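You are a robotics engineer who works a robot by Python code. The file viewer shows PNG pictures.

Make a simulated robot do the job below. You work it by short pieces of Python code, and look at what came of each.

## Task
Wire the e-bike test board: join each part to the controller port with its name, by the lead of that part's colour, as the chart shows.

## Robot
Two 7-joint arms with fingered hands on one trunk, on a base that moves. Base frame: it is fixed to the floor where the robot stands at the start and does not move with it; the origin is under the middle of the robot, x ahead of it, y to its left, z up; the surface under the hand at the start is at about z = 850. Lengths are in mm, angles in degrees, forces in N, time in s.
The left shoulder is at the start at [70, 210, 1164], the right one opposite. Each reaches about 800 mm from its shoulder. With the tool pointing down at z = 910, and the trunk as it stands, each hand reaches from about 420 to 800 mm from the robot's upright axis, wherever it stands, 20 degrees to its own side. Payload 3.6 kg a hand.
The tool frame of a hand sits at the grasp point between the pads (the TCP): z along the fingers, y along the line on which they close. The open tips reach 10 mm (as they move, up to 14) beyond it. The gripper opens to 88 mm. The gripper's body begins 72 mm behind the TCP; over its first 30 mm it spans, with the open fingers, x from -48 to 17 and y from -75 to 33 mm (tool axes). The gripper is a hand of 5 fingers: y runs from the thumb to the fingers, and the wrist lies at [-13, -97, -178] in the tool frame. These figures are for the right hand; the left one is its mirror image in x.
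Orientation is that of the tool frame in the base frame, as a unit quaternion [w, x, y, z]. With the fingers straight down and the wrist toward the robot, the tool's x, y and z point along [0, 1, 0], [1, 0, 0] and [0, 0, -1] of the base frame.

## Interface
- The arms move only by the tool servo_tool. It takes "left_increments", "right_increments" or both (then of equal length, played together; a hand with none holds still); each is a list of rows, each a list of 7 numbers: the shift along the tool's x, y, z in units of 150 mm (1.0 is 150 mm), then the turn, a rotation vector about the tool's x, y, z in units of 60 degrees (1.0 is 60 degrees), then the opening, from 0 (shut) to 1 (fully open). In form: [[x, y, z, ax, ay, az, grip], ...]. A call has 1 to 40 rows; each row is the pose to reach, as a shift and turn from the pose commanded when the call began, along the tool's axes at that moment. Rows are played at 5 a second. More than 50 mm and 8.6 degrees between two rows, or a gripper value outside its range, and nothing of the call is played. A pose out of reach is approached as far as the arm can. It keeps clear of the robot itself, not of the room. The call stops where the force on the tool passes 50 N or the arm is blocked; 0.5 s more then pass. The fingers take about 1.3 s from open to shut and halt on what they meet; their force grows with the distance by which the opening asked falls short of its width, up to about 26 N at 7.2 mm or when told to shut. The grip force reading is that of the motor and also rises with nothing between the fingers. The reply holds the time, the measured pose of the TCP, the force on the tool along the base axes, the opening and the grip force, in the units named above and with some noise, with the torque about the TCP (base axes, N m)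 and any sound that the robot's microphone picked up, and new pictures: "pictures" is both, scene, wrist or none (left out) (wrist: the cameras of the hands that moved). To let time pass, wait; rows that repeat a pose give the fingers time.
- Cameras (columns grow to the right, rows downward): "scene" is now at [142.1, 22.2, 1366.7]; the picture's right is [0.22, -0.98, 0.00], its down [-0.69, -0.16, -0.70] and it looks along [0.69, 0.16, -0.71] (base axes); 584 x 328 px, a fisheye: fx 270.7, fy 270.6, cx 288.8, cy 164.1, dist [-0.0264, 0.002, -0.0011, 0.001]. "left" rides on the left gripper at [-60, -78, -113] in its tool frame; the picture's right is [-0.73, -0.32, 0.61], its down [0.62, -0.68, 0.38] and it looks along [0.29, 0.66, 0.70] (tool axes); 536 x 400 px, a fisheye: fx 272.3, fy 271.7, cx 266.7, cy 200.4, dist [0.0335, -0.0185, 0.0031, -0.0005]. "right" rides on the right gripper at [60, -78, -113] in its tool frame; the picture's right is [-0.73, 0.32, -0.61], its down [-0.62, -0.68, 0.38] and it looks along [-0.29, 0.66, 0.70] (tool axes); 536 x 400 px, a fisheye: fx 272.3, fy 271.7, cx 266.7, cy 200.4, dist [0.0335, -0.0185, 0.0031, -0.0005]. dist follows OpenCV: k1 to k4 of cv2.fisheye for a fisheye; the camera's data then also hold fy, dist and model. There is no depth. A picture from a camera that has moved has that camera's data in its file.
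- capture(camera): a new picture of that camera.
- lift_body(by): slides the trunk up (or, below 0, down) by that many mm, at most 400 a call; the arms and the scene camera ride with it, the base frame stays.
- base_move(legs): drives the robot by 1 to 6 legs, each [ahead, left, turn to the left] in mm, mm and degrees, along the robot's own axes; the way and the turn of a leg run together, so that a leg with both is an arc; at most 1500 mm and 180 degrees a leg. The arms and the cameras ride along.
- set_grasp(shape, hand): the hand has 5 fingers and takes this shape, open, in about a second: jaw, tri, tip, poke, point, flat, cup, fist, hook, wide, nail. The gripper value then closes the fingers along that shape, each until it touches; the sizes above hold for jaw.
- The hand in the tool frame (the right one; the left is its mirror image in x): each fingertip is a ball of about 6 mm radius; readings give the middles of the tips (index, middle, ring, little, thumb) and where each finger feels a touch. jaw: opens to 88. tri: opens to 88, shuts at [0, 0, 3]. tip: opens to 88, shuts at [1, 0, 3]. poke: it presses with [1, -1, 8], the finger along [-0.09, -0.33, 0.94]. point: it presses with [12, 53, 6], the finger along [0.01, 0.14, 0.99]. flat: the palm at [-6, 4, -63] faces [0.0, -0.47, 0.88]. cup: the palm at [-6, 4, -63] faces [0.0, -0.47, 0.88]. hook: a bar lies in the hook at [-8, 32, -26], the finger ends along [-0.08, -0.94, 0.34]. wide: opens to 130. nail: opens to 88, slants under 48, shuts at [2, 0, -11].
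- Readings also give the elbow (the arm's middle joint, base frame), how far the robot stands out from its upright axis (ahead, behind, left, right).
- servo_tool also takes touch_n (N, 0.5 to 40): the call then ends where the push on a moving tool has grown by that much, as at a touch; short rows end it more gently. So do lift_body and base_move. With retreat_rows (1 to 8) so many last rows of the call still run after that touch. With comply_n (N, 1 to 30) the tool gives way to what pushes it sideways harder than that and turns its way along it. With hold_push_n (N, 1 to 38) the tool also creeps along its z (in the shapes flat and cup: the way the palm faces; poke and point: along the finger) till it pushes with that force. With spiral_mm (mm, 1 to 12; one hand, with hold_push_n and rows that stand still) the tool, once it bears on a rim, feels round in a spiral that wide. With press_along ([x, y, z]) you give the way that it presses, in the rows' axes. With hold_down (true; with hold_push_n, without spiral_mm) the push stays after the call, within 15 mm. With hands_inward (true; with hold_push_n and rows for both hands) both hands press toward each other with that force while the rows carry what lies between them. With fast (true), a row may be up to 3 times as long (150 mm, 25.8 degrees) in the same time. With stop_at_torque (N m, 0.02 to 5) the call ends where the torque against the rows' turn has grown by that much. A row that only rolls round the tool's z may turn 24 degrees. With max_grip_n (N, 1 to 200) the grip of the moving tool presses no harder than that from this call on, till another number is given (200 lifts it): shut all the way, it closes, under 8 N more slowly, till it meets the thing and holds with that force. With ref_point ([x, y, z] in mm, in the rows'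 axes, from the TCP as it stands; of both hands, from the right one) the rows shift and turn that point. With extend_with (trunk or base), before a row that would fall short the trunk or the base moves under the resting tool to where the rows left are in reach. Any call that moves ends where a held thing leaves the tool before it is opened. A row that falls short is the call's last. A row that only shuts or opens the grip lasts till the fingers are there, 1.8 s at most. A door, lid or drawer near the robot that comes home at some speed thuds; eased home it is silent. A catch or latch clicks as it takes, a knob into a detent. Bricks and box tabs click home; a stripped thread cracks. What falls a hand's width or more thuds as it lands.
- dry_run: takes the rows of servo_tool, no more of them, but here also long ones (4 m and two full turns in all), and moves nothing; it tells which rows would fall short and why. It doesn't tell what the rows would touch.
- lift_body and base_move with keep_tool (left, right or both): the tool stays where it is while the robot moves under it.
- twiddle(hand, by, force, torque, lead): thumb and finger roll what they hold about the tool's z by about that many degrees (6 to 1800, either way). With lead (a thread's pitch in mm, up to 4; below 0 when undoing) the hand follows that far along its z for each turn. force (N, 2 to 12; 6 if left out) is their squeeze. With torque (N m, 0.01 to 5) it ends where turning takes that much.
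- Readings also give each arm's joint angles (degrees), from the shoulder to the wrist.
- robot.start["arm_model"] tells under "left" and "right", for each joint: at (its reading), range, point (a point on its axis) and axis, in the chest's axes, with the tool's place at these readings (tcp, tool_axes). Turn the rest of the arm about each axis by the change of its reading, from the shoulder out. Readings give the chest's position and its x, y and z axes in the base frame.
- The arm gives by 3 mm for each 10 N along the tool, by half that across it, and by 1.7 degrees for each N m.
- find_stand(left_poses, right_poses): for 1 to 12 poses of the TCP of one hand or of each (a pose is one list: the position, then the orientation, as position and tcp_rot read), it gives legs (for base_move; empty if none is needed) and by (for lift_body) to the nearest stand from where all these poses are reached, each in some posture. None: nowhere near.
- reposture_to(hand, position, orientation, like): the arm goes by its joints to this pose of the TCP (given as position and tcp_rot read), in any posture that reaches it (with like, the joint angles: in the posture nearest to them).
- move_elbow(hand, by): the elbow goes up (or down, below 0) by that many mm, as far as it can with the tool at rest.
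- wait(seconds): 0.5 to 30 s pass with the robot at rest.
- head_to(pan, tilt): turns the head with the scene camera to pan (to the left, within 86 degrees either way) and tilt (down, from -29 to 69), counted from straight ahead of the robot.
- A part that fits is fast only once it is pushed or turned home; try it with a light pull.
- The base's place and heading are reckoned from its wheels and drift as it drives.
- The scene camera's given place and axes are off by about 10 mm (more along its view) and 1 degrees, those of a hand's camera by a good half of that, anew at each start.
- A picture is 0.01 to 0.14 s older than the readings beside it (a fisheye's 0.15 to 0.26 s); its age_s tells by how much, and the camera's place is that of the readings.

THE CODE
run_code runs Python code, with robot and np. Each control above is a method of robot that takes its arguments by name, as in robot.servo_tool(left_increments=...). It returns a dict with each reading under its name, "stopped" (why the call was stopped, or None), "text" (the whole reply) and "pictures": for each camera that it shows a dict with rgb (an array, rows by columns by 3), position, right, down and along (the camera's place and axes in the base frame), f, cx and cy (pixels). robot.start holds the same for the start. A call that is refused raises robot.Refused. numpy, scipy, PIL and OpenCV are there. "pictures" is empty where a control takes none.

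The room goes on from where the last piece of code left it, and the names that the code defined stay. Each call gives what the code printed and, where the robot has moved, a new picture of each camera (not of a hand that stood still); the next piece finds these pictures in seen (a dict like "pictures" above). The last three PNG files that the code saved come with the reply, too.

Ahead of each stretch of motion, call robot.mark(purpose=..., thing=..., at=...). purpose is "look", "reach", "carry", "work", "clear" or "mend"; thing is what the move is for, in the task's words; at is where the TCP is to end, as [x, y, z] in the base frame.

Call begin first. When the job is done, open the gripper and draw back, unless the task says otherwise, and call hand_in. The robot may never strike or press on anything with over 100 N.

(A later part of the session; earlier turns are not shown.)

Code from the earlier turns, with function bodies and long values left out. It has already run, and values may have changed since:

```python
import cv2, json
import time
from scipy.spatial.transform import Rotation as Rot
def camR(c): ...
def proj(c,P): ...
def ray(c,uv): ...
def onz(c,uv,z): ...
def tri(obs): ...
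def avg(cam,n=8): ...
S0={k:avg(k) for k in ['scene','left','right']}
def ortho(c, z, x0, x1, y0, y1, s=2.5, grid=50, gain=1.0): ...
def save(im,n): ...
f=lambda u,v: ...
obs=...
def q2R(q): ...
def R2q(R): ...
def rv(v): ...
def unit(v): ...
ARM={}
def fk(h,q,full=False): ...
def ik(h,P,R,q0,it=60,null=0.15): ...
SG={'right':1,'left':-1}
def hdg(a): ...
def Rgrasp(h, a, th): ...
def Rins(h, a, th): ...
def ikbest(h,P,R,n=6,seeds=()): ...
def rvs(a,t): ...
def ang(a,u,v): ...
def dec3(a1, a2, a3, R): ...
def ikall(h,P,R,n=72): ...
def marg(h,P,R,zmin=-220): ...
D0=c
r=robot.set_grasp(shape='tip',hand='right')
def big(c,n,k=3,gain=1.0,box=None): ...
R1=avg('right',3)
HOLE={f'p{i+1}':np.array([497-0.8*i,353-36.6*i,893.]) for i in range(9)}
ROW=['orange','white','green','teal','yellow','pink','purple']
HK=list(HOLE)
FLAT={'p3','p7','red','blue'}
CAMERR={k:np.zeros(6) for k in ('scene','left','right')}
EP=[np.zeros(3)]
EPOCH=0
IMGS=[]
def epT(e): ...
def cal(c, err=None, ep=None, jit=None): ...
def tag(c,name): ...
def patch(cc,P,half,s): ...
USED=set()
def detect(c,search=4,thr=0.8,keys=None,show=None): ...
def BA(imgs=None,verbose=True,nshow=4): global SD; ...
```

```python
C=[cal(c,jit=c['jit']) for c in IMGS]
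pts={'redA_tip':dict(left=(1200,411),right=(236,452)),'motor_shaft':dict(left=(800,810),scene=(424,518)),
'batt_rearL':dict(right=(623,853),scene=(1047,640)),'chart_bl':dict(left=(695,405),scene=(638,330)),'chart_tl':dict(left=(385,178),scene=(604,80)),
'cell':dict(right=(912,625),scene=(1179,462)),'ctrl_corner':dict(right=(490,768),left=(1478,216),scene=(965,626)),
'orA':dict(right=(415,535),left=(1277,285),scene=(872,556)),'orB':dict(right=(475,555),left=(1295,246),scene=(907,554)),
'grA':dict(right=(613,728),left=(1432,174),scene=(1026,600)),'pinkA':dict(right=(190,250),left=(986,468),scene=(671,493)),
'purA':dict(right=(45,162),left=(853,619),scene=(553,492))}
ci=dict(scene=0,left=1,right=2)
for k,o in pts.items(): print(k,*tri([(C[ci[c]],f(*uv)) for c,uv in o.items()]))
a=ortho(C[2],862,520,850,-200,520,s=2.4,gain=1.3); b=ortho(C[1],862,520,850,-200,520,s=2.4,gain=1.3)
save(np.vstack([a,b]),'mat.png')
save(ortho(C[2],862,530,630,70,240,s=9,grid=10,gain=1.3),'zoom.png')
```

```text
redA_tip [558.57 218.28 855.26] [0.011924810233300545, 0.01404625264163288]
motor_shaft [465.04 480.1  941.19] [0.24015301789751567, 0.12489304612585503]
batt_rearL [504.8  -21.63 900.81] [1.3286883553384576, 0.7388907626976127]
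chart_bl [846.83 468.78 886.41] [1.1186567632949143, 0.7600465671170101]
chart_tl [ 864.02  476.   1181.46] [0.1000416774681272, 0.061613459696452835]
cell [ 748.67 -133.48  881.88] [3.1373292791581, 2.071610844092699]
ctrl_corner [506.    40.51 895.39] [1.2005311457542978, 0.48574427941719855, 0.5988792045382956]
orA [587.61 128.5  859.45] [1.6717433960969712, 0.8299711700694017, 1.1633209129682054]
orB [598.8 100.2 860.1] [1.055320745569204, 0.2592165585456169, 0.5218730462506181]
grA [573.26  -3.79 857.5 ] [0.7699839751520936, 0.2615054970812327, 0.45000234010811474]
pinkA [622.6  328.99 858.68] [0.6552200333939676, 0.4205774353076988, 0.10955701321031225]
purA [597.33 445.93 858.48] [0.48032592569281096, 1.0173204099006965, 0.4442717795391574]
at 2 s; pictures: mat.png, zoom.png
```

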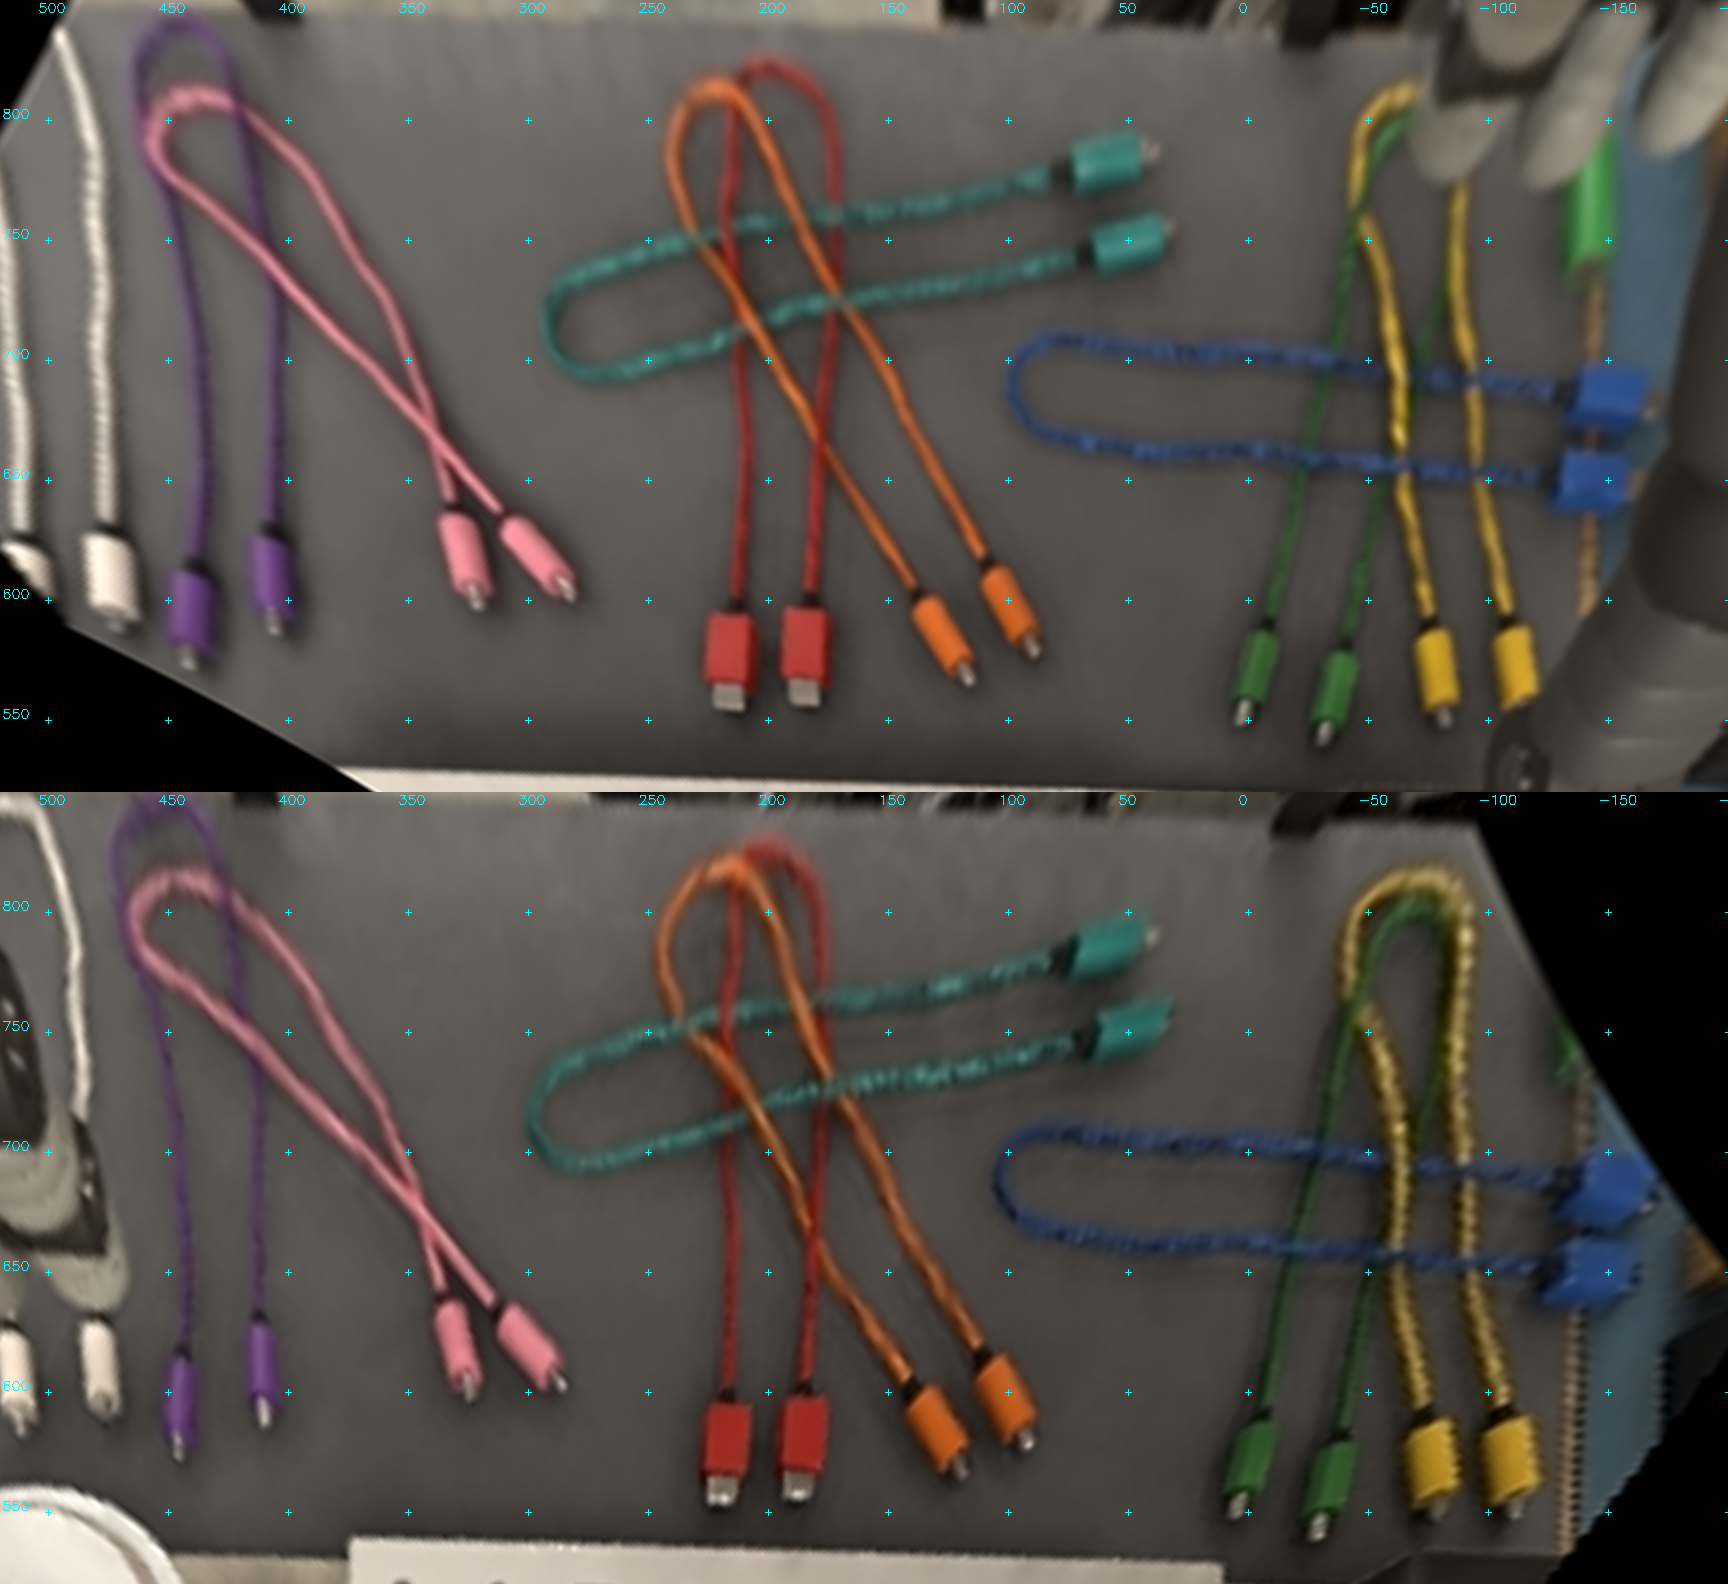

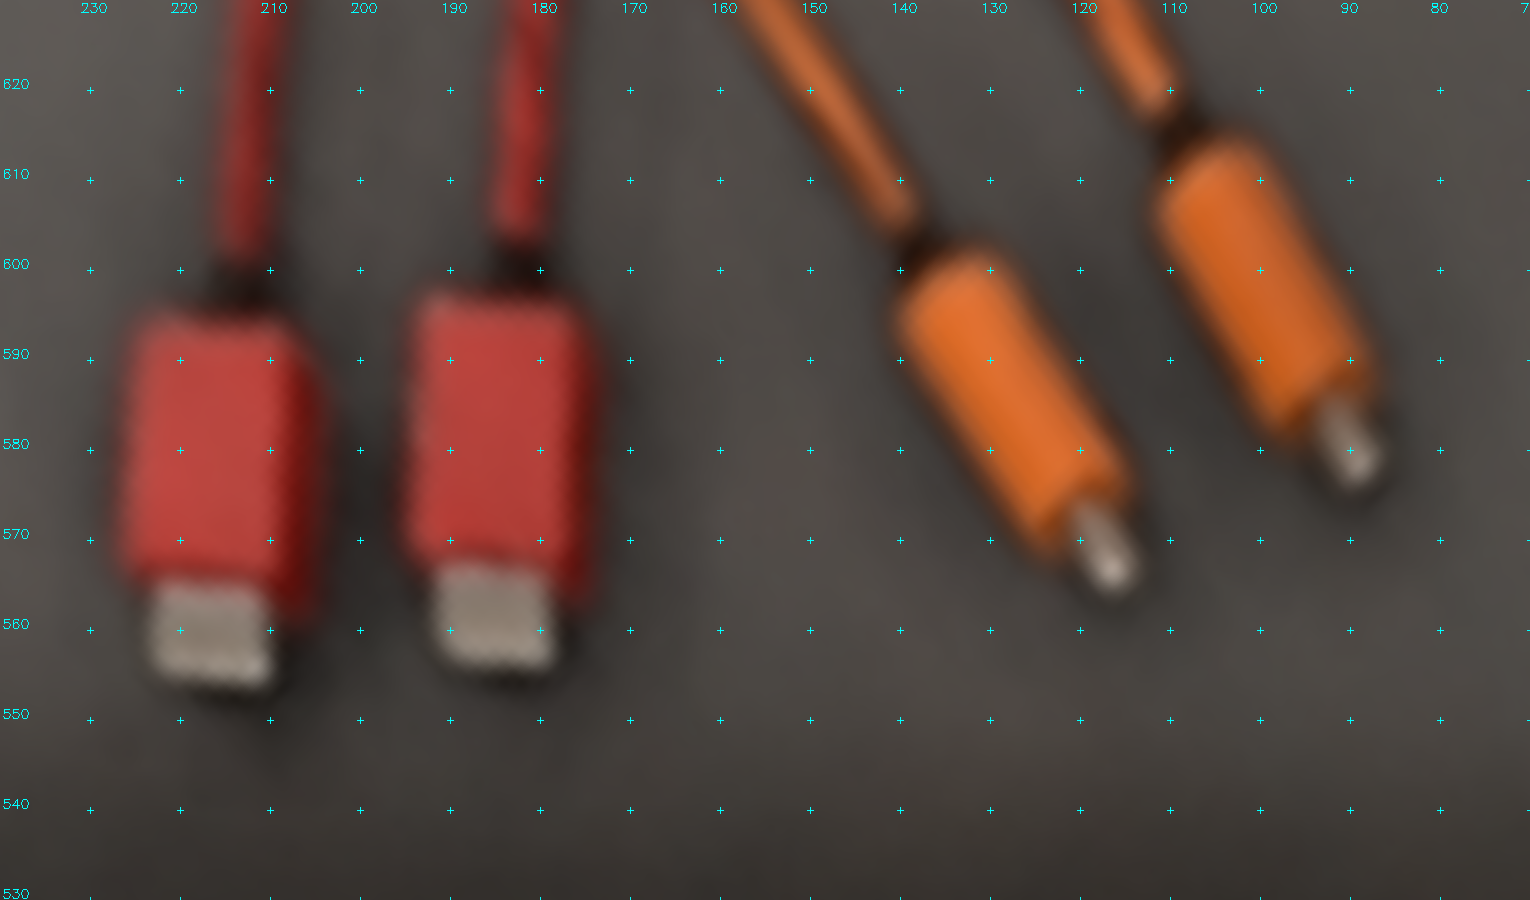

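```python
PL={'white':[(608,511,184),(613,479,185)],'purple':[(597,445,179),(612,410,182)],'pink':[(620,329,194),(622,298,218)],
'red':[(578,216,177),(580,185,177)],'orange':[(586,128,210),(598,100,207)],'green':[(573,-4,169),(563,-38,169)],
'yellow':[(572,-79,187),(573,-112,189)],'teal':[(751,50,281),(783,58,282)],'blue':[(649,-144,268),(683,-150,267)]}
PORT=dict(green='p1',orange='p2',blue='p3',yellow='p4',white='p5',purple='p6',red='p7',teal='p8',pink='p9')
def tochest(b,P,R,cz=1165):
    Q=rv([0,0,np.radians(b[2])]); return Q.T@(np.array(P,float)-[b[0]+2,b[1]+2,cz]),Q.T@R
def gm(b,h,p,th=42,cz=1165): return marg(h,*tochest(b,[p[0],p[1],858],Rgrasp(h,p[2],th),cz))
def im_(b,h,k,th=48,cz=1165):
    out=[]
    for a in range(-180,180,15):
        P,R=tochest(b,HOLE[k]+[0,0,18],Rins(h,a,th),cz)
        W=P+R@ARM[h]['wt']
        if marg(h,P,R)>10 and (W[0]>200 or abs(W[1])>260): out.append(a)
    return (out[0],out[-1]) if out else None
for b in [(170,-50,0),(150,100,0),(170,190,0),(170,190,35),(100,100,30),(100,100,-30)]:
    print('base',b)
    for k in PL:
        print('  %7s'%k,'R',[int(gm(b,'right',p)) for p in PL[k]],im_(b,'right',PORT[k]),im_(b,'right',k),' L',[int(gm(b,'left',p)) for p in PL[k]],im_(b,'left',PORT[k]),im_(b,'left',k))
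```

```text
base (170, -50, 0)
    white R [-99, -99] (30, 90) None  L [-99, -99] (-75, -30) (-165, 30)
   purple R [-99, -99] (15, 105) (105, 150)  L [-99, -99] (-90, -45) (-150, -105)
     pink R [-99, -99] (45, 105) (90, 135)  L [-21, 6] (-105, -60) (-150, -105)
      red R [-99, -99] (15, 105) (60, 120)  L [-1, 0] (-90, -45) (-105, -60)
   orange R [-99, -99] None None  L [27, 27] (-45, 0) (-180, 165)
    green R [31, 30] None None  L [10, 13] (-45, 15) (-135, -15)
   yellow R [14, 10] (45, 60) (60, 120)  L [27, 29] (-75, -30) (-105, -105)
     teal R [-99, -99] (15, 105) (60, 90)  L [44, 52] (-90, -60) (-120, -60)
     blue R [-98, -99] None None  L [37, 43] (-60, -15) (-165, 30)
base (150, 100, 0)
    white R [-99, -99] (30, 105) None  L [-99, -99] (-90, -60) (-105, -30)
   purple R [-99, -99] (45, 105) (90, 105)  L [-21, -18] (-105, -60) (-120, -60)
     pink R [-99, -99] (60, 105) (105, 135)  L [1, 25] (-105, -45) (-135, -75)
      red R [18, 18] (45, 105) (60, 105)  L [7, 9] (-105, -60) (-105, -45)
   orange R [-98, -21] (15, 90) None  L [32, 30] (-75, -30) (-150, 0)
    green R [19, 17] (15, 90) (45, 105)  L [-98, -98] (-75, -30) (-105, -75)
   yellow R [1, -2] (15, 105) (90, 135)  L [-98, -98] (-90, -45) (-135, -90)
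     teal R [-99, -99] (60, 105) (75, 135)  L [43, 43] (-105, -60) (-120, -105)
     blue R [-18, -99] (15, 105) None  L [20, 17] (-75, -45) (-60, -15)
base (170, 190, 0)
    white R [-99, -99] (60, 105) (60, 105)  L [-11, -7] (-105, -60) (-105, -90)
   purple R [-99, -99] (60, 105) (60, 120)  L [-3, 0] (-105, -60) (-75, -60)
     pink R [-99, -99] (60, 90) (105, 105)  L [14, 31] (-105, -15) (-120, -60)
      red R [23, 21] (60, 105) (60, 75)  L [15, 16] (-105, -60) (-105, -15)
   orange R [-5, -7] (15, 105) None  L [42, 38] (-90, -60) (-105, -45)
    green R [14, 11] (15, 105) (75, 135)  L [-99, -99] (-90, -60) (-120, -105)
   yellow R [-3, -7] (60, 105) (105, 135)  L [-99, -99] (-105, -60) (-135, -90)
     teal R [-99, -99] (60, 105) (105, 150)  L [32, 30] (-105, -45) (-150, -105)
     blue R [-11, -10] (45, 105) (15, 105)  L [-98, -98] (-105, -60) (-90, -45)
base (170, 190, 35)
    white R [24, 25] (105, 135) (105, 150)  L [-99, -99] (-75, 0) (-75, -30)
   purple R [29, 31] (105, 135) (45, 105)  L [-99, -99] (-75, 0) None
     pink R [20, 2] (90, 150) None  L [-99, -98] None None
      red R [34, 31] (105, 150) (75, 165)  L [-99, -99] (-60, -15) None
   orange R [7, 4] (90, 135) (45, 135)  L [-98, -99] (-75, 0) (-60, -15)
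    green R [22, 19] (90, 135) (120, 165)  L [-99, -99] (-75, 0) (-105, -45)
   yellow R [8, 4] (105, 135) None  L [-99, -99] (-75, 0) (-90, -60)
     teal R [2, -3] (105, 150) (-180, 165)  L [-99, -99] (-45, -30) (-105, -60)
     blue R [21, 17] (105, 135) (75, 135)  L [-99, -99] (-75, 0) (-60, 0)
base (100, 100, 30)
    white R [-99, -99] (60, 120) (30, 120)  L [-99, -99] (-60, 30) (-60, 0)
   purple R [-99, -99] (75, 120) (105, 150)  L [-99, -99] (-75, 30) None
     pink R [-99, -99] (75, 120) (135, 150)  L [-99, -99] (-60, 15) (-75, -30)
      red R [28, 27] (75, 105) (75, 120)  L [-99, -99] (-75, 15) (-45, 0)
   orange R [0, 0] (15, 120) (30, 105)  L [-99, -99] (-60, 45) (-30, 30)
    green R [18, 15] (0, 105) (75, 135)  L [-99, -99] (-45, 45) (-75, -30)
   yellow R [2, 1] (60, 120) (120, 135)  L [-99, -99] (-60, 30) (-90, -30)
     teal R [-99, -99] (75, 105) (105, 150)  L [-99, -99] (-75, 15) (-90, -30)
     blue R [4, -3] (45, 120) (0, 105)  L [-99, -99] (-60, 45) (-45, 60)
base (100, 100, -30)
    white R [-99, -99] (15, 45) None  L [-99, -99] (-105, -60) (-165, -15)
   purple R [-99, -99] (0, 60) (30, 75)  L [-19, -15] (-120, -75) (-135, -90)
     pink R [-99, -99] (-30, 75) (30, 90)  L [0, 25] (-105, -75) (-150, -105)
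      red R [-99, -99] (-15, 60) (-30, 75)  L [8, 11] (-120, -75) (-120, -75)
   orange R [-99, -99] None None  L [34, 33] (-165, -30) (-180, 0)
    green R [-99, -99] None None  L [16, 18] (-180, -15) (-165, -75)
   yellow R [-99, -99] None (30, 90)  L [30, 31] (-105, -60) (-135, -120)
     teal R [-99, -99] (-15, 75) (30, 75)  L [40, 45] (-105, -75) (-150, -120)
     blue R [-99, -99] None None  L [31, 37] (-90, -45) (-180, 165)
at 2 s; pictures: none, as the robot has not moved
```

```python
from scipy.spatial.transform import Slerp
from scipy.ndimage import gaussian_filter1d
ST=r
def upd(r):
    global ST
    if 'left_position' in r: ST=r
    return r
def rep2w(P,R=None):
    Q,t=epT(EPOCH); return (Q@np.array(P,float)+t, None if R is None else Q@R)
def w2rep(P,R=None):
    Q,t=epT(EPOCH); return (Q.T@(np.array(P,float)-t), None if R is None else Q.T@R)
def pose(h): return rep2w(ST[h+'_position'],q2R(np.array(ST[h+'_tcp_rot'])/np.linalg.norm(ST[h+'_tcp_rot'])))
GRIP={'left':1.0,'right':1.0}
def rang(A,B): return np.degrees(np.linalg.norm(Rot.from_matrix(A.T@B).as_rotvec()))
def dense(h,wps,v,w):
    W=[(*pose(h),GRIP[h])]
    for p in wps: W.append(tuple(W[-1][i] if p[i] is None else p[i] for i in range(3)))
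    X=[];q0=None
    for a,b in zip(W[:-1],W[1:]):
        c=max(np.linalg.norm(np.array(b[0])-a[0])/v,rang(a[1],b[1])/w,abs(b[2]-a[2])/.16,.2); n=int(np.ceil(c*20))
        t=np.linspace(0,1,n,endpoint=False); qs=Slerp([0,1],Rot.from_matrix([a[1],b[1]]))(t).as_quat()
        X.append(np.c_[np.outer(1-t,a[0])+np.outer(t,b[0]),qs,a[2]*(1-t)+b[2]*t])
    X.append(np.r_[W[-1][0],Rot.from_matrix(W[-1][1]).as_quat(),W[-1][2]][None]); X=np.vstack(X)
    for i in range(1,len(X)):
        if X[i,3:7]@X[i-1,3:7]<0: X[i,3:7]*=-1
    return X
def smooth(X,sm):
    k=int(np.ceil(2.5*sm*20)); Y=np.vstack([np.repeat(X[:1],k,0),X,np.repeat(X[-1:],k,0)])
    return gaussian_filter1d(Y,sm*20,axis=0,mode='nearest',truncate=2.5)
def mkrows(paths,v=40,w=7.3,sm=0.6):
    D={h:smooth(dense(h,wps,v,w),sm) for h,wps in paths.items()}
    n=max(int(np.ceil((len(X)-1)/20-0.6)) for X in D.values()); n=max(n,1); out={}; ab={}
    for h,X in D.items():
        t=np.linspace(0,len(X)-1,n+1)[1:]; Y=np.stack([np.interp(t,np.arange(len(X)),X[:,j]) for j in range(8)],1)
        P0,R0=pose(h); rows=[]; ab[h]=[]
        for y in Y:
            R=Rot.from_quat(y[3:7]).as_matrix(); ab[h].append((y[:3],R))
            rows.append([*map(float,R0.T@(y[:3]-P0)/150),*map(float,np.degrees(Rot.from_matrix(R0.T@R).as_rotvec())/60),float(np.clip(y[7],0,1))])
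        out[h+'_increments']=rows
    return out,ab
def brief(r,hs=('left','right')):
    print('t %.1f'%r['time'],'stopped:',r['stopped'],'| base',r['robot x, y, heading'],'chest z',r['chest position'][2])
    for l in r['text'].split('\n'):
        if l.split(':')[0] not in r: print('  >>',l)
    for k in r:
        if k not in robot.start and k not in('text',): print('  >>',k,r[k])
    for h in hs: print(' ',h,pose(h)[0],'F',r[h+'_force'],'w',r[h+'_gripper_width'],'gf',r[h+'_grasp_force'],'q',np.round(r[h+'_joint angles']).astype(int))
def dry(paths,**k):
    rows,ab=mkrows(paths,**k); r=robot.dry_run(**rows); print(len(list(rows.values())[0]),'rows:',r['text']); return r
def go(paths,v=40,w=7.3,sm=0.6,quiet=False,**k):
    rows,ab=mkrows(paths,v,w,sm); r=upd(robot.servo_tool(**rows,**k))
    for h in paths:
        GRIP[h]=rows[h+'_increments'][-1][6]
    if not quiet:
        brief(r,list(paths))
        for h in paths: print('   off by',ab[h][-1][0]-pose(h)[0],'%.1f deg'%rang(ab[h][-1][1],pose(h)[1]))
    return r
def mark(p,t,P): robot.mark(purpose=p,thing=t,at=[float(round(x,1)) for x in w2rep(P)[0]])
CT=np.array([60,-78,-113.]); CA=np.array([[-.73,.32,-.61],[-.62,-.68,.38],[-.29,.66,.70]]).T
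print(onz(C[0],[f(600,975),f(612,960)],0),onz(C[3],[f(612,615)],0))
for P in ([260,-380,1050],[230,-420,1050],[260,-300,1000],[200,-450,1000]):
  for a,th in ((120,30),(120,50),(135,40),(150,20),(150,40),(165,30)):
    R=Rgrasp('right',a,th); cp=P+R@CT; cc=dict(S0['right']); M=R@CA; cc.update(position=cp,right=M[:,0],down=M[:,1],along=M[:,2])
    print(P,a,th,int(marg('right',*tochest((0,0,0),P,R))),np.round(cp),np.round(P+R@ARM['right']['wt']),proj(cc,[[0,0,200],[0,0,850],[0,-267,200]]).round().ravel())
```

```text
[[297.77 518.14   0.  ]
 [331.95 507.84   0.  ]] [[336.4  530.82   0.  ]]
[260, -380, 1050] 120 30 18 [ 195. -423. 1178.] [ 226. -515. 1198.] [106. 323.  -4. 212. 143. 387.]
[260, -380, 1050] 120 50 9 [ 216. -461. 1169.] [ 248. -553. 1155.] [186. 368.  58. 276. 228. 425.]
[260, -380, 1050] 135 40 7 [ 224. -454. 1175.] [ 279. -536. 1178.] [161. 321.  66. 203. 183. 387.]
[260, -380, 1050] 150 20 13 [ 206. -439. 1177.] [ 274. -500. 1213.] [112. 251.  73. 105. 107. 322.]
[260, -380, 1050] 150 40 0 [ 244. -461. 1175.] [ 319. -526. 1178.] [182. 300. 111. 170. 187. 367.]
[260, -380, 1050] 165 30 1 [ 244. -457. 1178.] [ 331. -499. 1198.] [173. 263. 143. 121. 156. 328.]
[230, -420, 1050] 120 30 14 [ 165. -463. 1178.] [ 196. -555. 1198.] [108. 310.   8. 191. 143. 373.]
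[230, -420, 1050] 120 50 1 [ 186. -501. 1169.] [ 218. -593. 1155.] [187. 356.  67. 256. 228. 411.]
[230, -420, 1050] 135 40 1 [ 194. -494. 1175.] [ 249. -576. 1178.] [165. 309.  79. 186. 187. 374.]
[230, -420, 1050] 150 20 8 [ 176. -479. 1177.] [ 244. -540. 1213.] [120. 242.  92.  94. 116. 311.]
[230, -420, 1050] 150 40 -5 [ 214. -501. 1175.] [ 289. -566. 1178.] [189. 290. 127. 156. 194. 355.]
[230, -420, 1050] 165 30 -2 [ 214. -497. 1178.] [ 301. -539. 1198.] [183. 256. 163. 112. 167. 320.]
[260, -300, 1000] 120 30 7 [ 195. -343. 1128.] [ 226. -435. 1148.] [111. 338. -18. 228. 153. 407.]
[260, -300, 1000] 120 50 18 [ 216. -381. 1119.] [ 248. -473. 1105.] [192. 382.  45. 290. 240. 443.]
[260, -300, 1000] 135 40 18 [ 224. -374. 1125.] [ 279. -456. 1128.] [162. 336.  49. 213. 188. 407.]
[260, -300, 1000] 150 20 11 [ 206. -359. 1127.] [ 274. -420. 1163.] [107. 266.  53. 110. 104. 343.]
[260, -300, 1000] 150 40 18 [ 244. -381. 1125.] [ 319. -446. 1128.] [180. 314.  92. 176. 185. 387.]
[260, -300, 1000] 165 30 18 [ 244. -377. 1128.] [ 331. -419. 1148.] [166. 276. 123. 122. 148. 347.]
[200, -450, 1000] 120 30 15 [ 135. -493. 1128.] [ 166. -585. 1148.] [107. 295.   9. 155. 142. 359.]
[200, -450, 1000] 120 50 0 [ 156. -531. 1119.] [ 188. -623. 1105.] [183. 341.  62. 224. 225. 398.]
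[200, -450, 1000] 135 40 1 [ 164. -524. 1125.] [ 219. -606. 1128.] [167. 295.  83. 154. 188. 360.]
[200, -450, 1000] 150 20 11 [ 146. -509. 1127.] [ 214. -570. 1163.] [127. 229. 109.  66. 122. 299.]
[200, -450, 1000] 150 40 -2 [ 184. -531. 1125.] [ 259. -596. 1128.] [194. 276. 136. 128. 198. 343.]
[200, -450, 1000] 165 30 2 [ 184. -527. 1128.] [ 271. -569. 1148.] [191. 245. 179.  88. 175. 309.]
at 2 s; pictures: none, as the robot has not moved
```

```python
print(onz(C[3],[f(1598,350),f(1640,600),f(1630,520),f(1735,455)],0))
print(tri([(C[0],f(1680,590)),(C[2],f(1390,1125))]),tri([(C[0],f(1597,690)),(C[2],f(1225,1138))]),tri([(C[0],f(1228,392)),(C[3],f(1252,47))]))
b=(165,175,0)
PR=(np.array([240,-330,1050.]),Rgrasp('right',150,20))
PLp=(np.array([622-b[0],298-b[1],1010.]),Rgrasp('left',218,41))
dry({'right':[(*PR,None)],'left':[(*PLp,None)]})
```

```text
[[ 1640.74 -1883.45     0.  ]
 [  843.84 -1868.81     0.  ]
 [ 1072.16 -1864.8      0.  ]
 [ 1511.78 -2738.44     0.  ]]
(array([ 542.32, -593.64, 1028.14]), [0.42730867454750066, 0.5010378295255856]) (array([ 544.84, -600.71,  881.38]), [0.561663662670122, 0.6606541351082187]) (array([ 844.48, -192.31,  916.62]), [1.0544489182988341, 1.1149537598757537])
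14 rows: right hand would fall short: row 10, 11, 12, 13, 14 (row 10: joint 6, 7 at its end (1 is at the shoulder); short by 11.0 mm and 2.0 degrees; another posture of the arm reaches the last pose; with extend_with the robot looks for a place from which the rows are in reach)
left fingertips at the last pose, as now bent (base frame): [[482.0, 80.0, 1011.0], [490.0, 85.0, 1001.0], [500.0, 93.0, 995.0], [515.0, 107.0, 998.0], [424.0, 161.0, 1009.0]]
right fingertips at the last pose, as now bent (base frame): [[262.0, -289.0, 1047.0], [255.0, -343.0, 1082.0], [266.0, -353.0, 1083.0], [274.0, -360.0, 1083.0], [213.0, -374.0, 1048.0]]
at 2 s; pictures: scene
```

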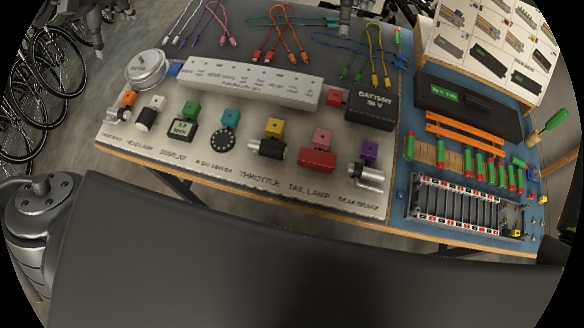

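```python
def sols(h,b,P,R,cz=1165,lab=''):
    Pc,Rc=tochest(b,P,R,cz); o=ikall(h,Pc,Rc)
    if o is None: print(lab,'far'); return
    Q,m,E=o; ok=(E[:,2]>Pc[2]+70)&(E[:,1]*-SG[h]>150); s=lab
    for sg in (1,-1):
        k=np.where(ok&(Q[:,5]*sg>0))[0]
        if len(k): i=k[m[k].argmax()]; s+=' | m %d q %s E %s'%(m[i],np.round(Q[i]).astype(int),np.round(E[i]).astype(int))
    print(s)
sols('right',(0,0,0),*PR,lab='park')
b=(170,190,35)
sols('right',b,[608,511,858],Rgrasp('right',184,42),lab='white')
for k,a in (('p5',120),('white',120),('p6',120),('purple',120)): sols('right',b,HOLE[k]+[0,0,18],Rins('right',a,48),lab=k)
b=(165,175,0)
sols('left',b,[622,298,858],Rgrasp('left',218,42),lab='L pinkB')
sols('left',b,[620,329,858],Rgrasp('left',194,42),lab='L pinkA')
sols('left',b,[586,128,858],Rgrasp('left',210,42),lab='L or')
sols('left',b,[751,50,858],Rgrasp('left',281,42),lab='L teal')
for k,a in (('p9',-90),('p9',-70),('pink',-110),('p2',-80),('orange',-80),('teal',-120)): sols('left',b,HOLE[k]+[0,0,18],Rins('left',a,48),lab=k+str(a))
```

```text
park | m 14 q [ 34 130 -49 130 -22  63 114] E [ -18 -462  159] | m 13 q [ 46 124 -53 130 150 -67 -57] E [ -30 -479  119]
white | m 24 q [  83   13 -121   49  -10   56  134] E [ 368 -258  -52] | m 20 q [ 73  16 -95  49 141 -60 -35] E [ 356 -271  -91]
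p5 | m 15 q [-49 131   9 126 -11  54 -17] E [ 243 -439  113] | m 9 q [  79   77 -103  126  134  -71 -161] E [ 164 -504  -26]
white | m 26 q [  90   31 -116  118  -37   37   32] E [ 344 -347  -14] | m 26 q [  85   33 -111  118  137  -40 -142] E [ 339 -354  -33]
p6 | m 16 q [-47 111  12 128 -33  63   0] E [ 170 -497   57] | m 6 q [  79   84 -105  128  134  -75 -165] E [ 127 -514  -19]
purple | m 9 q [  35  128 -103  134  -58   71  -36] E [ -34 -472  131] | m 9 q [  35  128 -103  134  122  -71  144] E [ -34 -472  131]
L pinkB | m 31 q [  82   49 -113   88  -29   44  141] E [286 422 -41] | m 30 q [ 66  51 -90  88 133 -51 -28] E [266 428 -85]
L pinkA | m 12 q [  91   35 -131   70  -12   68  115] E [332 366 -14] | m 9 q [  82   39 -113   70  152  -71  -56] E [318 382 -46]
L or | m 24 q [  88   24 -122   89  -19   29  143] E [357 311 -25] | m 40 q [ 70  30 -95  89 123 -40 -12] E [331 335 -98]
L teal | m 6 q [  81    8 -113   81 -158   40  -37] E [370 227 -56] | m 34 q [ 66  12 -91  81  20 -46 120] E [ 347  242 -125]
p9-90 | m 35 q [  89   18 -111  102  -31   46   30] E [368 276 -16] | m 27 q [  77   20  -97  102  132  -53 -138] E [357 289 -69]
p9-70 | m 28 q [  85   25 -108  115  -56   26   62] E [356 312 -33] | m 28 q [  85   25 -108  115  124  -26 -118] E [356 312 -33]
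pink-110 | m 27 q [  81    4 -106  104  -44   51   37] E [370 205 -57] | m 27 q [  81    4 -106  104  136  -51 -143] E [370 205 -57]
p2-80 | m 19 q [ 101   62 -127  117  -32   60   14] E [231 470  14] | m 13 q [  84   66 -106  117  139  -65 -159] E [215 478 -24]
orange-80 | m 16 q [-35 131 -30 118  -8  65 -45] E [196 450 143] | m 9 q [-13 113 -34 118 151 -72 157] E [115 497  97]
teal-120 | m 20 q [  95   31 -123  123  -38   61   12] E [343 347   7] | m 11 q [  85   35 -113  123  135  -67 -160] E [332 364 -31]
at 2 s; pictures: none, as the robot has not moved
```

```python
PLk=(np.array([245,330,1060.]),Rgrasp('left',212,22))
for P,a,th in (([380,-330,1100],90,0),([400,-300,1100],110,15),([380,-300,1100],100,25)):
    dry({'right':[(np.array(P,float),Rgrasp('right',a,th),None)],'left':[(*PLk,None)]})
```

```text
12 rows: right hand would fall short: row 10, 11, 12 (row 10: joint 1, 6 at its end (1 is at the shoulder); short by 11.0 mm and 0.0 degrees; another posture of the arm reaches the last pose; with extend_with the robot looks for a place from which the rows are in reach)
left fingertips at the last pose, as now bent (base frame): [[265.0, 284.0, 1059.0], [276.0, 290.0, 1053.0], [288.0, 297.0, 1051.0], [302.0, 309.0, 1061.0], [216.0, 370.0, 1058.0]]
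right fingertips at the last pose, as now bent (base frame): [[427.0, -331.0, 1097.0], [376.0, -339.0, 1137.0], [373.0, -352.0, 1143.0], [371.0, -362.0, 1146.0], [329.0, -331.0, 1098.0]]
11 rows: every row is in reach
left fingertips at the last pose, as now bent (base frame): [[265.0, 284.0, 1059.0], [276.0, 290.0, 1053.0], [288.0, 297.0, 1051.0], [302.0, 309.0, 1061.0], [216.0, 370.0, 1058.0]]
right fingertips at the last pose, as now bent (base frame): [[444.0, -284.0, 1098.0], [402.0, -318.0, 1134.0], [404.0, -332.0, 1136.0], [405.0, -343.0, 1137.0], [352.0, -317.0, 1098.0]]
11 rows: every row is in reach
left fingertips at the last pose, as now bent (base frame): [[265.0, 284.0, 1059.0], [276.0, 290.0, 1053.0], [288.0, 297.0, 1051.0], [302.0, 309.0, 1061.0], [216.0, 370.0, 1058.0]]
right fingertips at the last pose, as now bent (base frame): [[426.0, -291.0, 1098.0], [380.0, -324.0, 1130.0], [379.0, -339.0, 1130.0], [379.0, -349.0, 1129.0], [329.0, -309.0, 1098.0]]
at 2 s; pictures: scene
```

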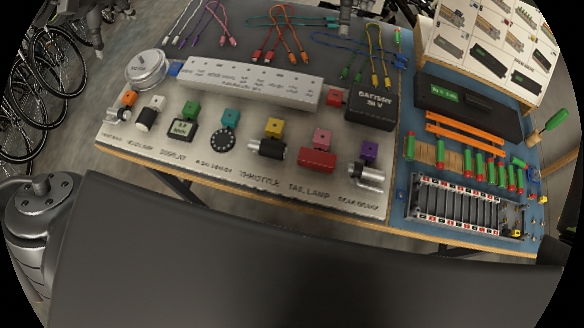

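```python
robot.mark(purpose='look',thing='room between robot and table, on the way to the pink lead',at=[245,330,1060])
r=go({'right':[(np.array([400,-290,1100.]),Rgrasp('right',128,25),0.35)],'left':[(*PLk,None)]})
def snap(name,n=1,det=True,search=5,show=False):
    c=tag(avg(name,n),name)
    if det:
        detect(c,search=search,show=show)
        if len(c['obs'])>=2: IMGS.append(c)
    return c
cl=snap('left',2,show=True); cr=snap('right',2,show=True); cs=snap('scene',show=True)
BA()
big(cl,'left.png',gain=1.5)
save(ortho(cal(cl),250,-500,500,-600,600,s=1,grid=100,gain=1.8),'floor.png')
```

```text
t 7.1 stopped: None | base [-0.0, 0.1, -0.1] chest z 1162.4
  >> right hand out of reach, approached as far as the arm can row 10 (row 10: joint 6, 7 at its end (1 is at the shoulder); short by 14.0 mm and 2.0 degrees)
  >> left joints allow a turn about the tool's z of [30.0, -50.0]
  >> right joints allow a turn about the tool's z of [20.0, 0.0]
  right [ 401.5 -273.5 1098.5] F [0.1, -1.0, -0.2] w 29.9 gf 0.1 q [  37   77  -12  116  -67   81 -172]
  left [ 242.8  328.6 1059.8] F [-0.3, 0.6, 0.4] w 87.8 gf 0.3 q [ 69 117 -64 129 142 -76 -41]
   off by [ -1.5 -16.5   1.5] 2.4 deg
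   off by [2.2 1.4 0.2] 0.9 deg
p9 0.98 [1.01 1.53]; red 0.95 [1.46 0.72]; white 0.97 [-2.3   4.23]; teal 0.98 [-0.96  3.07]; yellow 0.98 [-0.28  2.31]; pink 0.96 [0.33 1.25]; purple 0.90 [ 1.06 -0.88]; 
p1 0.91 [0.01 3.66]; p2 0.91 [0.33 3.63]; p3 0.98 [0.62 3.8 ]; p4 0.90 [0.63 4.04]; p5 0.96 [0.78 4.18]; p6 0.96 [0.77 3.63]; p7 0.98 [0.83 3.7 ]; p8 0.97 [0.99 3.74]; p9 0.98 [1.06 3.66]; red 0.86 [1.07 4.53]; white 0.85 [0.14 4.66]; teal 0.92 [0.3  3.87]; yellow 0.97 [0.78 3.67]; pink 0.97 [0.76 3.51]; purple 0.98 [0.57 2.87]; 
p1 0.98 [1.34 1.12]; p2 0.97 [1.64 0.81]; p3 0.98 [1.43 0.98]; p4 0.99 [1.38 0.83]; p5 0.99 [1.24 0.81]; p6 0.98 [1.48 0.67]; p7 0.99 [1.3  0.44]; p8 0.97 [1.03 0.39]; p9 0.98 [1.25 0.5 ]; red 0.98 [1.33 0.36]; white 0.99 [1.44 1.13]; green 0.99 [1.42 1.13]; teal 0.99 [1.35 0.63]; yellow 0.98 [1.24 0.56]; pink 0.99 [1.24 0.54]; purple 0.97 [0.83 0.42]; 
scene [-13.2   -2.15   0.35   1.71   0.05  -0.42] sd [2.22 2.21 1.89 0.25 0.21 0.18]
left [-7.21 -6.1   4.88 -0.2   0.53  0.19] sd [1.63 2.19 1.44 0.15 0.14 0.12]
right [-5.96  5.54  1.01 -0.29 -0.14  0.15] sd [2.15 2.29 1.45 0.13 0.17 0.14]
EP [ 0.  0. -0.] [0.01 0.01 0.01] p1 [496.59 351.65 897.11] p9 [486.68  63.71 897.12] [1.56 1.04 2.69] row z 885.2
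scene 16 rms 0.05 max 0.11 jit [-0.09  0.   -0.2   0.06 -0.02  0.01]
left 7 rms 0.05 max 0.12 jit [-0.01 -0.05  0.03  0.01  0.    0.01]
right 15 rms 0.09 max 0.22 jit [-0.04  0.1   0.05 -0.05  0.01  0.02]
scene 16 rms 0.05 max 0.09 jit [-0.05  0.14 -0.16 -0.04 -0.01 -0.  ]
at 7 s; pictures: scene, right, left, left.png, floor.png
```

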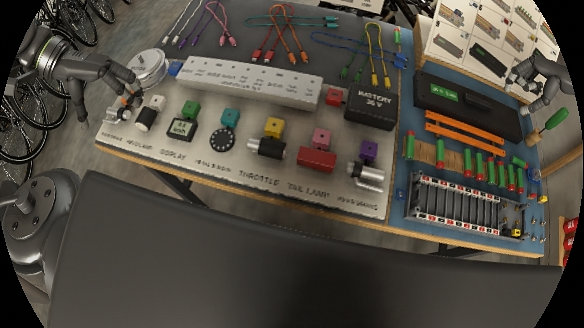

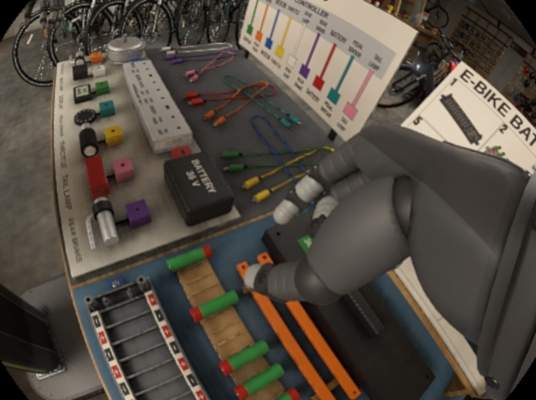

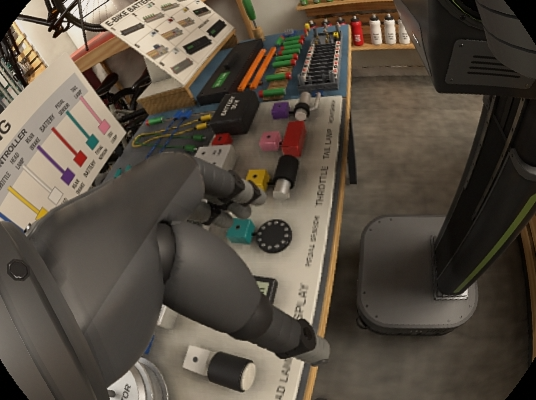

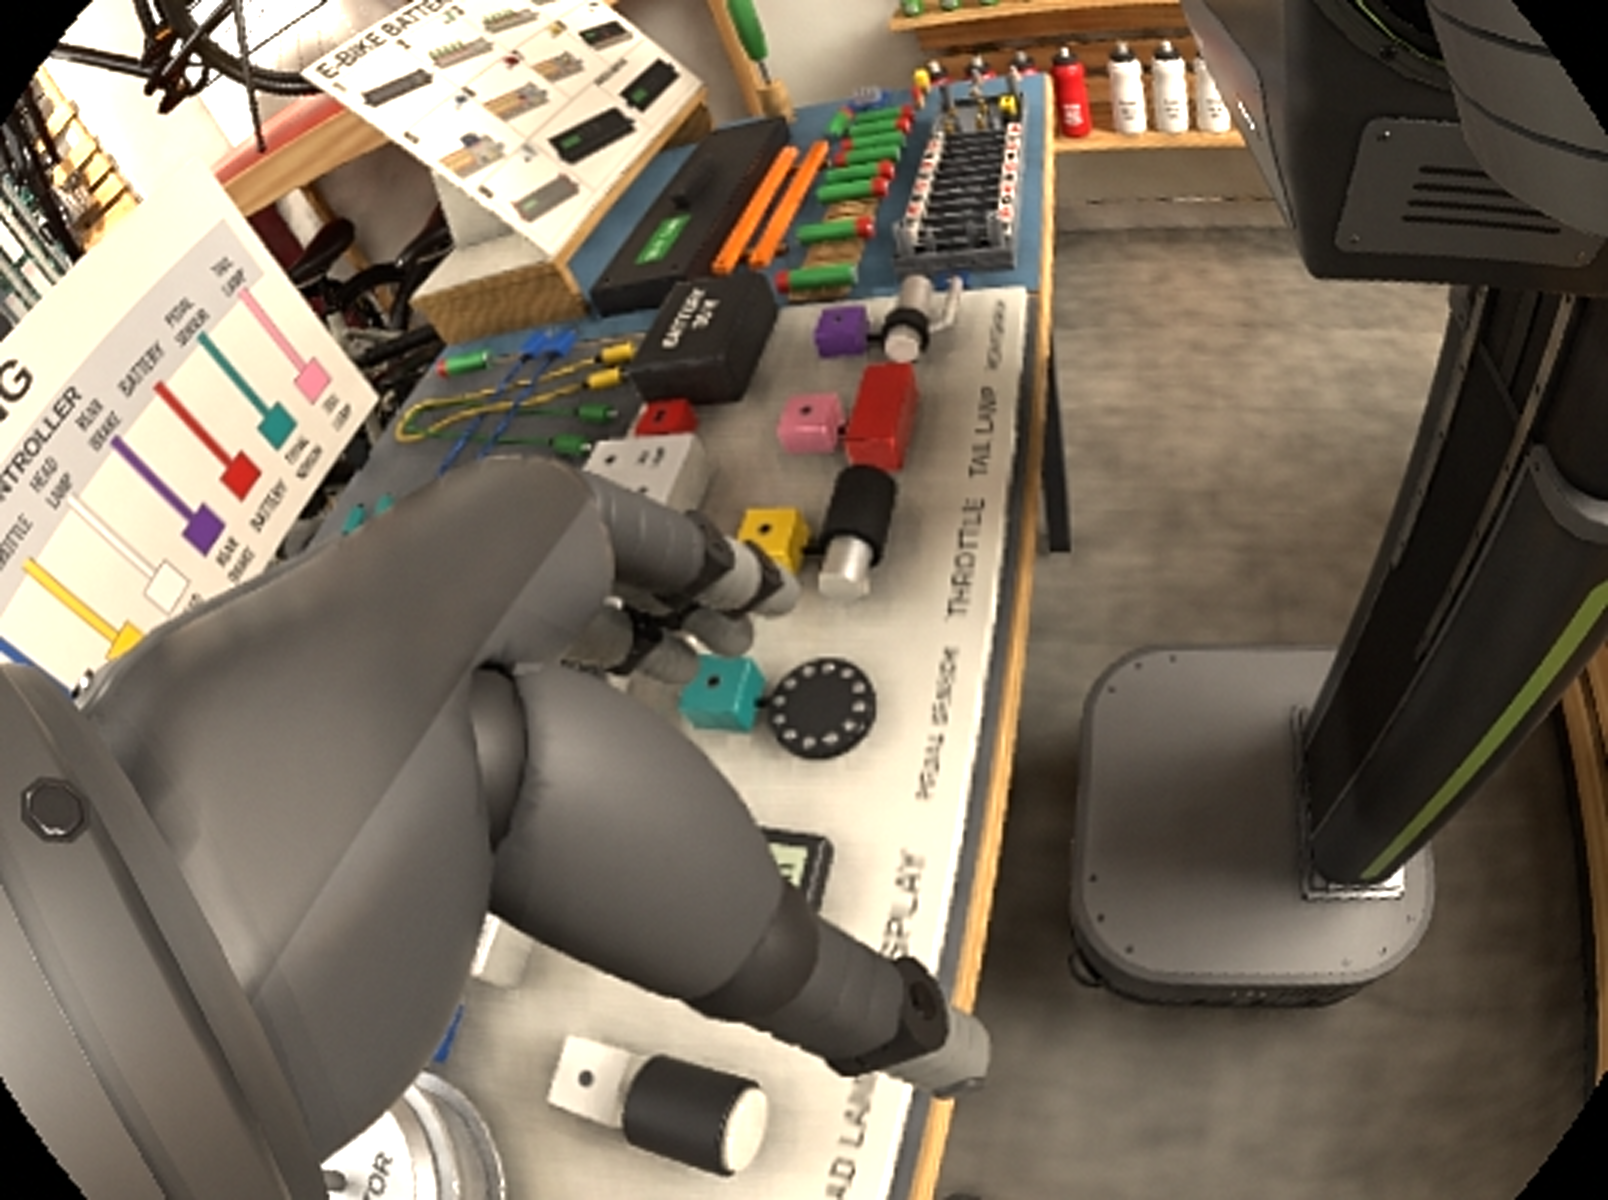

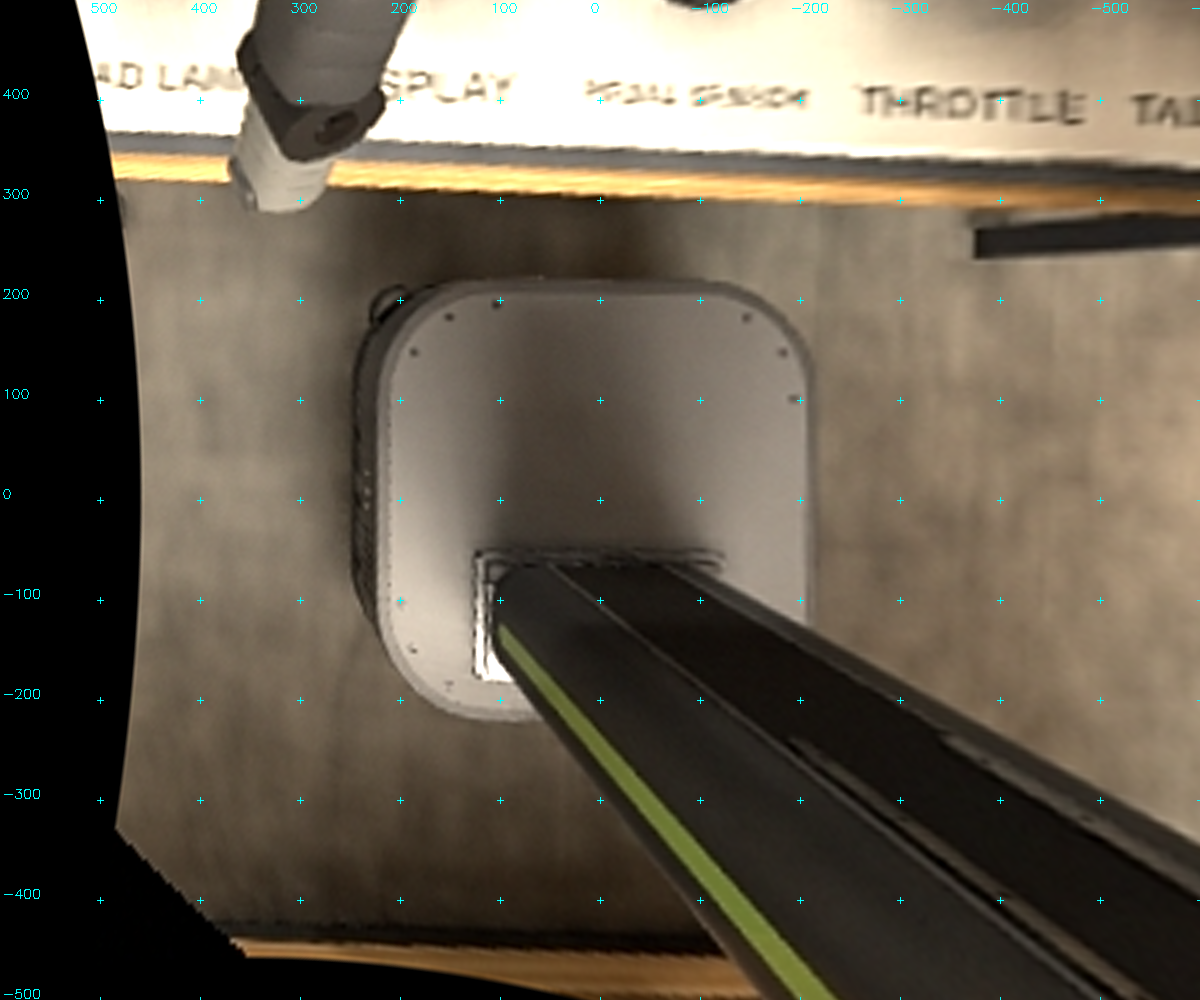

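```python
cc=cal(cl); d=ray(cc,[f(1310,275),f(1465,285)]); 
for y in (100,130,160): print(cc['position']+d*((y-cc['position'][1])/d[:,1])[:,None])
def mg(h,b,P,R,cz=1165,br=0):
    Pc,Rc=tochest(b,P,R,cz); o=ikall(h,Pc,Rc,n=48)
    if o is None: return -99
    W=Pc+Rc@ARM[h]['wt']
    if W[0]<215 and abs(W[1])<270: return -97
    Q,m,E=o; ok=(E[:,2]>Pc[2]+110)&(E[:,1]*-SG[h]>190)&(Q[:,0]>20)&(Q[:,5]*br>=0)
    return m[ok].max() if ok.any() else -98
BR={'left':-1,'right':1}
def insm(h,b,k,cz=1165):
    As=[-1.9] if k in FLAT else [SG[h]*a for a in (45,60,75,90,105,120,135)]
    v=[mg(h,b,HOLE[k]+[0,0,18],Rins(h,a,48),cz,BR[h]) for a in As]; return max(v),As[int(np.argmax(v))]
def grm(h,b,p,cz=1165): return mg(h,b,[p[0],p[1],858],Rgrasp(h,p[2],42),cz,BR[h])
t=time.time(); RES={}
BS=[(x,y,a) for x in (80,140,190,230) for y in (-150,-75,0,75,130,190) for a in (-30,-15,0,15,30) if x+(-60*np.cos(np.radians(a))+110*abs(np.sin(np.radians(a))))<200]
for k in PL:
  for h in ('left','right'):
    out=[]
    for b in BS:
        g=min(grm(h,b,p) for p in PL[k])
        if g<5: continue
        i1=insm(h,b,PORT[k]); i2=insm(h,b,k); out.append((int(min(g,i1[0],i2[0])),b,int(g),int(i1[0]),i1[1],int(i2[0]),i2[1]))
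    out.sort(reverse=True); RES[k,h]=out; print(k,h,out[:3])
print(time.time()-t)
```

```text
[[ 106.01  100.   1008.45]
 [  36.76  100.   1006.25]]
[[ 115.57  130.   1027.74]
 [  53.68  130.   1025.78]]
[[ 125.13  160.   1047.04]
 [  70.6   160.   1045.3 ]]
white left []
white right [(15, (190, 190, 30), 24, 15, 120, 28, 120)]
purple left []
purple right [(15, (140, 190, 30), 23, 15, 105, 16, 75), (12, (190, 190, 30), 27, 12, 120, 13, 60), (9, (190, 190, 15), 21, 20, 105, 9, 90)]
pink left [(18, (230, 190, 0), 18, 30, -90, 27, -105), (16, (190, 190, -15), 16, 24, -90, 29, -120), (14, (190, 130, -30), 14, 16, -120, 17, -135)]
pink right []
red left [(-97, (140, 190, 0), 6, 3, -1.9, -97, -1.9), (-99, (230, 190, 0), 20, -99, -1.9, -97, -1.9), (-99, (230, 130, 0), 16, -99, -1.9, -97, -1.9)]
red right [(-97, (190, -150, 30), 26, -21, -1.9, -97, -1.9), (-99, (230, 190, 0), 27, -99, -1.9, -99, -1.9), (-99, (230, 130, 0), 28, -99, -1.9, -99, -1.9)]
orange left [(16, (80, 190, -15), 30, 20, -60, 16, -45), (15, (140, 130, -30), 33, 15, -60, 19, -135), (14, (190, 75, -15), 32, 14, -60, 20, -135)]
orange right [(12, (190, 130, 30), 12, 30, 105, 31, 75), (8, (190, 190, 30), 8, 23, 120, 38, 105), (7, (140, 75, 30), 7, 38, 90, 26, 75)]
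green left [(11, (230, 0, 0), 17, 11, -45, 14, -75), (11, (190, 0, -30), 22, 11, -135, 17, -105), (11, (190, -75, -30), 19, 11, -135, 20, -135)]
green right [(31, (80, -75, 30), 31, 32, 60, 36, 75), (30, (140, 0, 30), 30, 44, 75, 40, 105), (28, (190, 75, 15), 28, 37, 75, 33, 105)]
yellow left [(17, (80, 190, -30), 21, 17, -75, 17, -120), (15, (140, 130, -15), 25, 15, -75, 17, -120), (13, (80, 75, -15), 16, 19, -45, 13, -105)]
yellow right [(28, (190, -150, 30), 28, 35, 75, 37, 120), (23, (190, -75, 30), 23, 44, 90, 31, 135), (21, (140, -150, 30), 21, 37, 60, 35, 105)]
teal left [(20, (140, 190, 0), 27, 34, -75, 20, -105), (18, (80, 75, 0), 37, 31, -60, 18, -75), (17, (80, -75, -15), 55, 18, -45, 17, -45)]
teal right []
blue left [(17, (80, -75, -15), 41, 22, -1.9, 17, -1.9), (16, (140, -75, 0), 41, 16, -1.9, 21, -1.9), (16, (140, -75, -15), 28, 16, -1.9, 18, -1.9)]
blue right [(-9, (140, 130, 30), 6, -9, -1.9, -7, -1.9), (-99, (190, 190, 30), 17, -99, -1.9, -97, -1.9), (-99, (190, 130, 30), 13, -99, -1.9, -20, -1.9)]
16.84389877319336
at 7 s; pictures: none, as the robot has not moved
```

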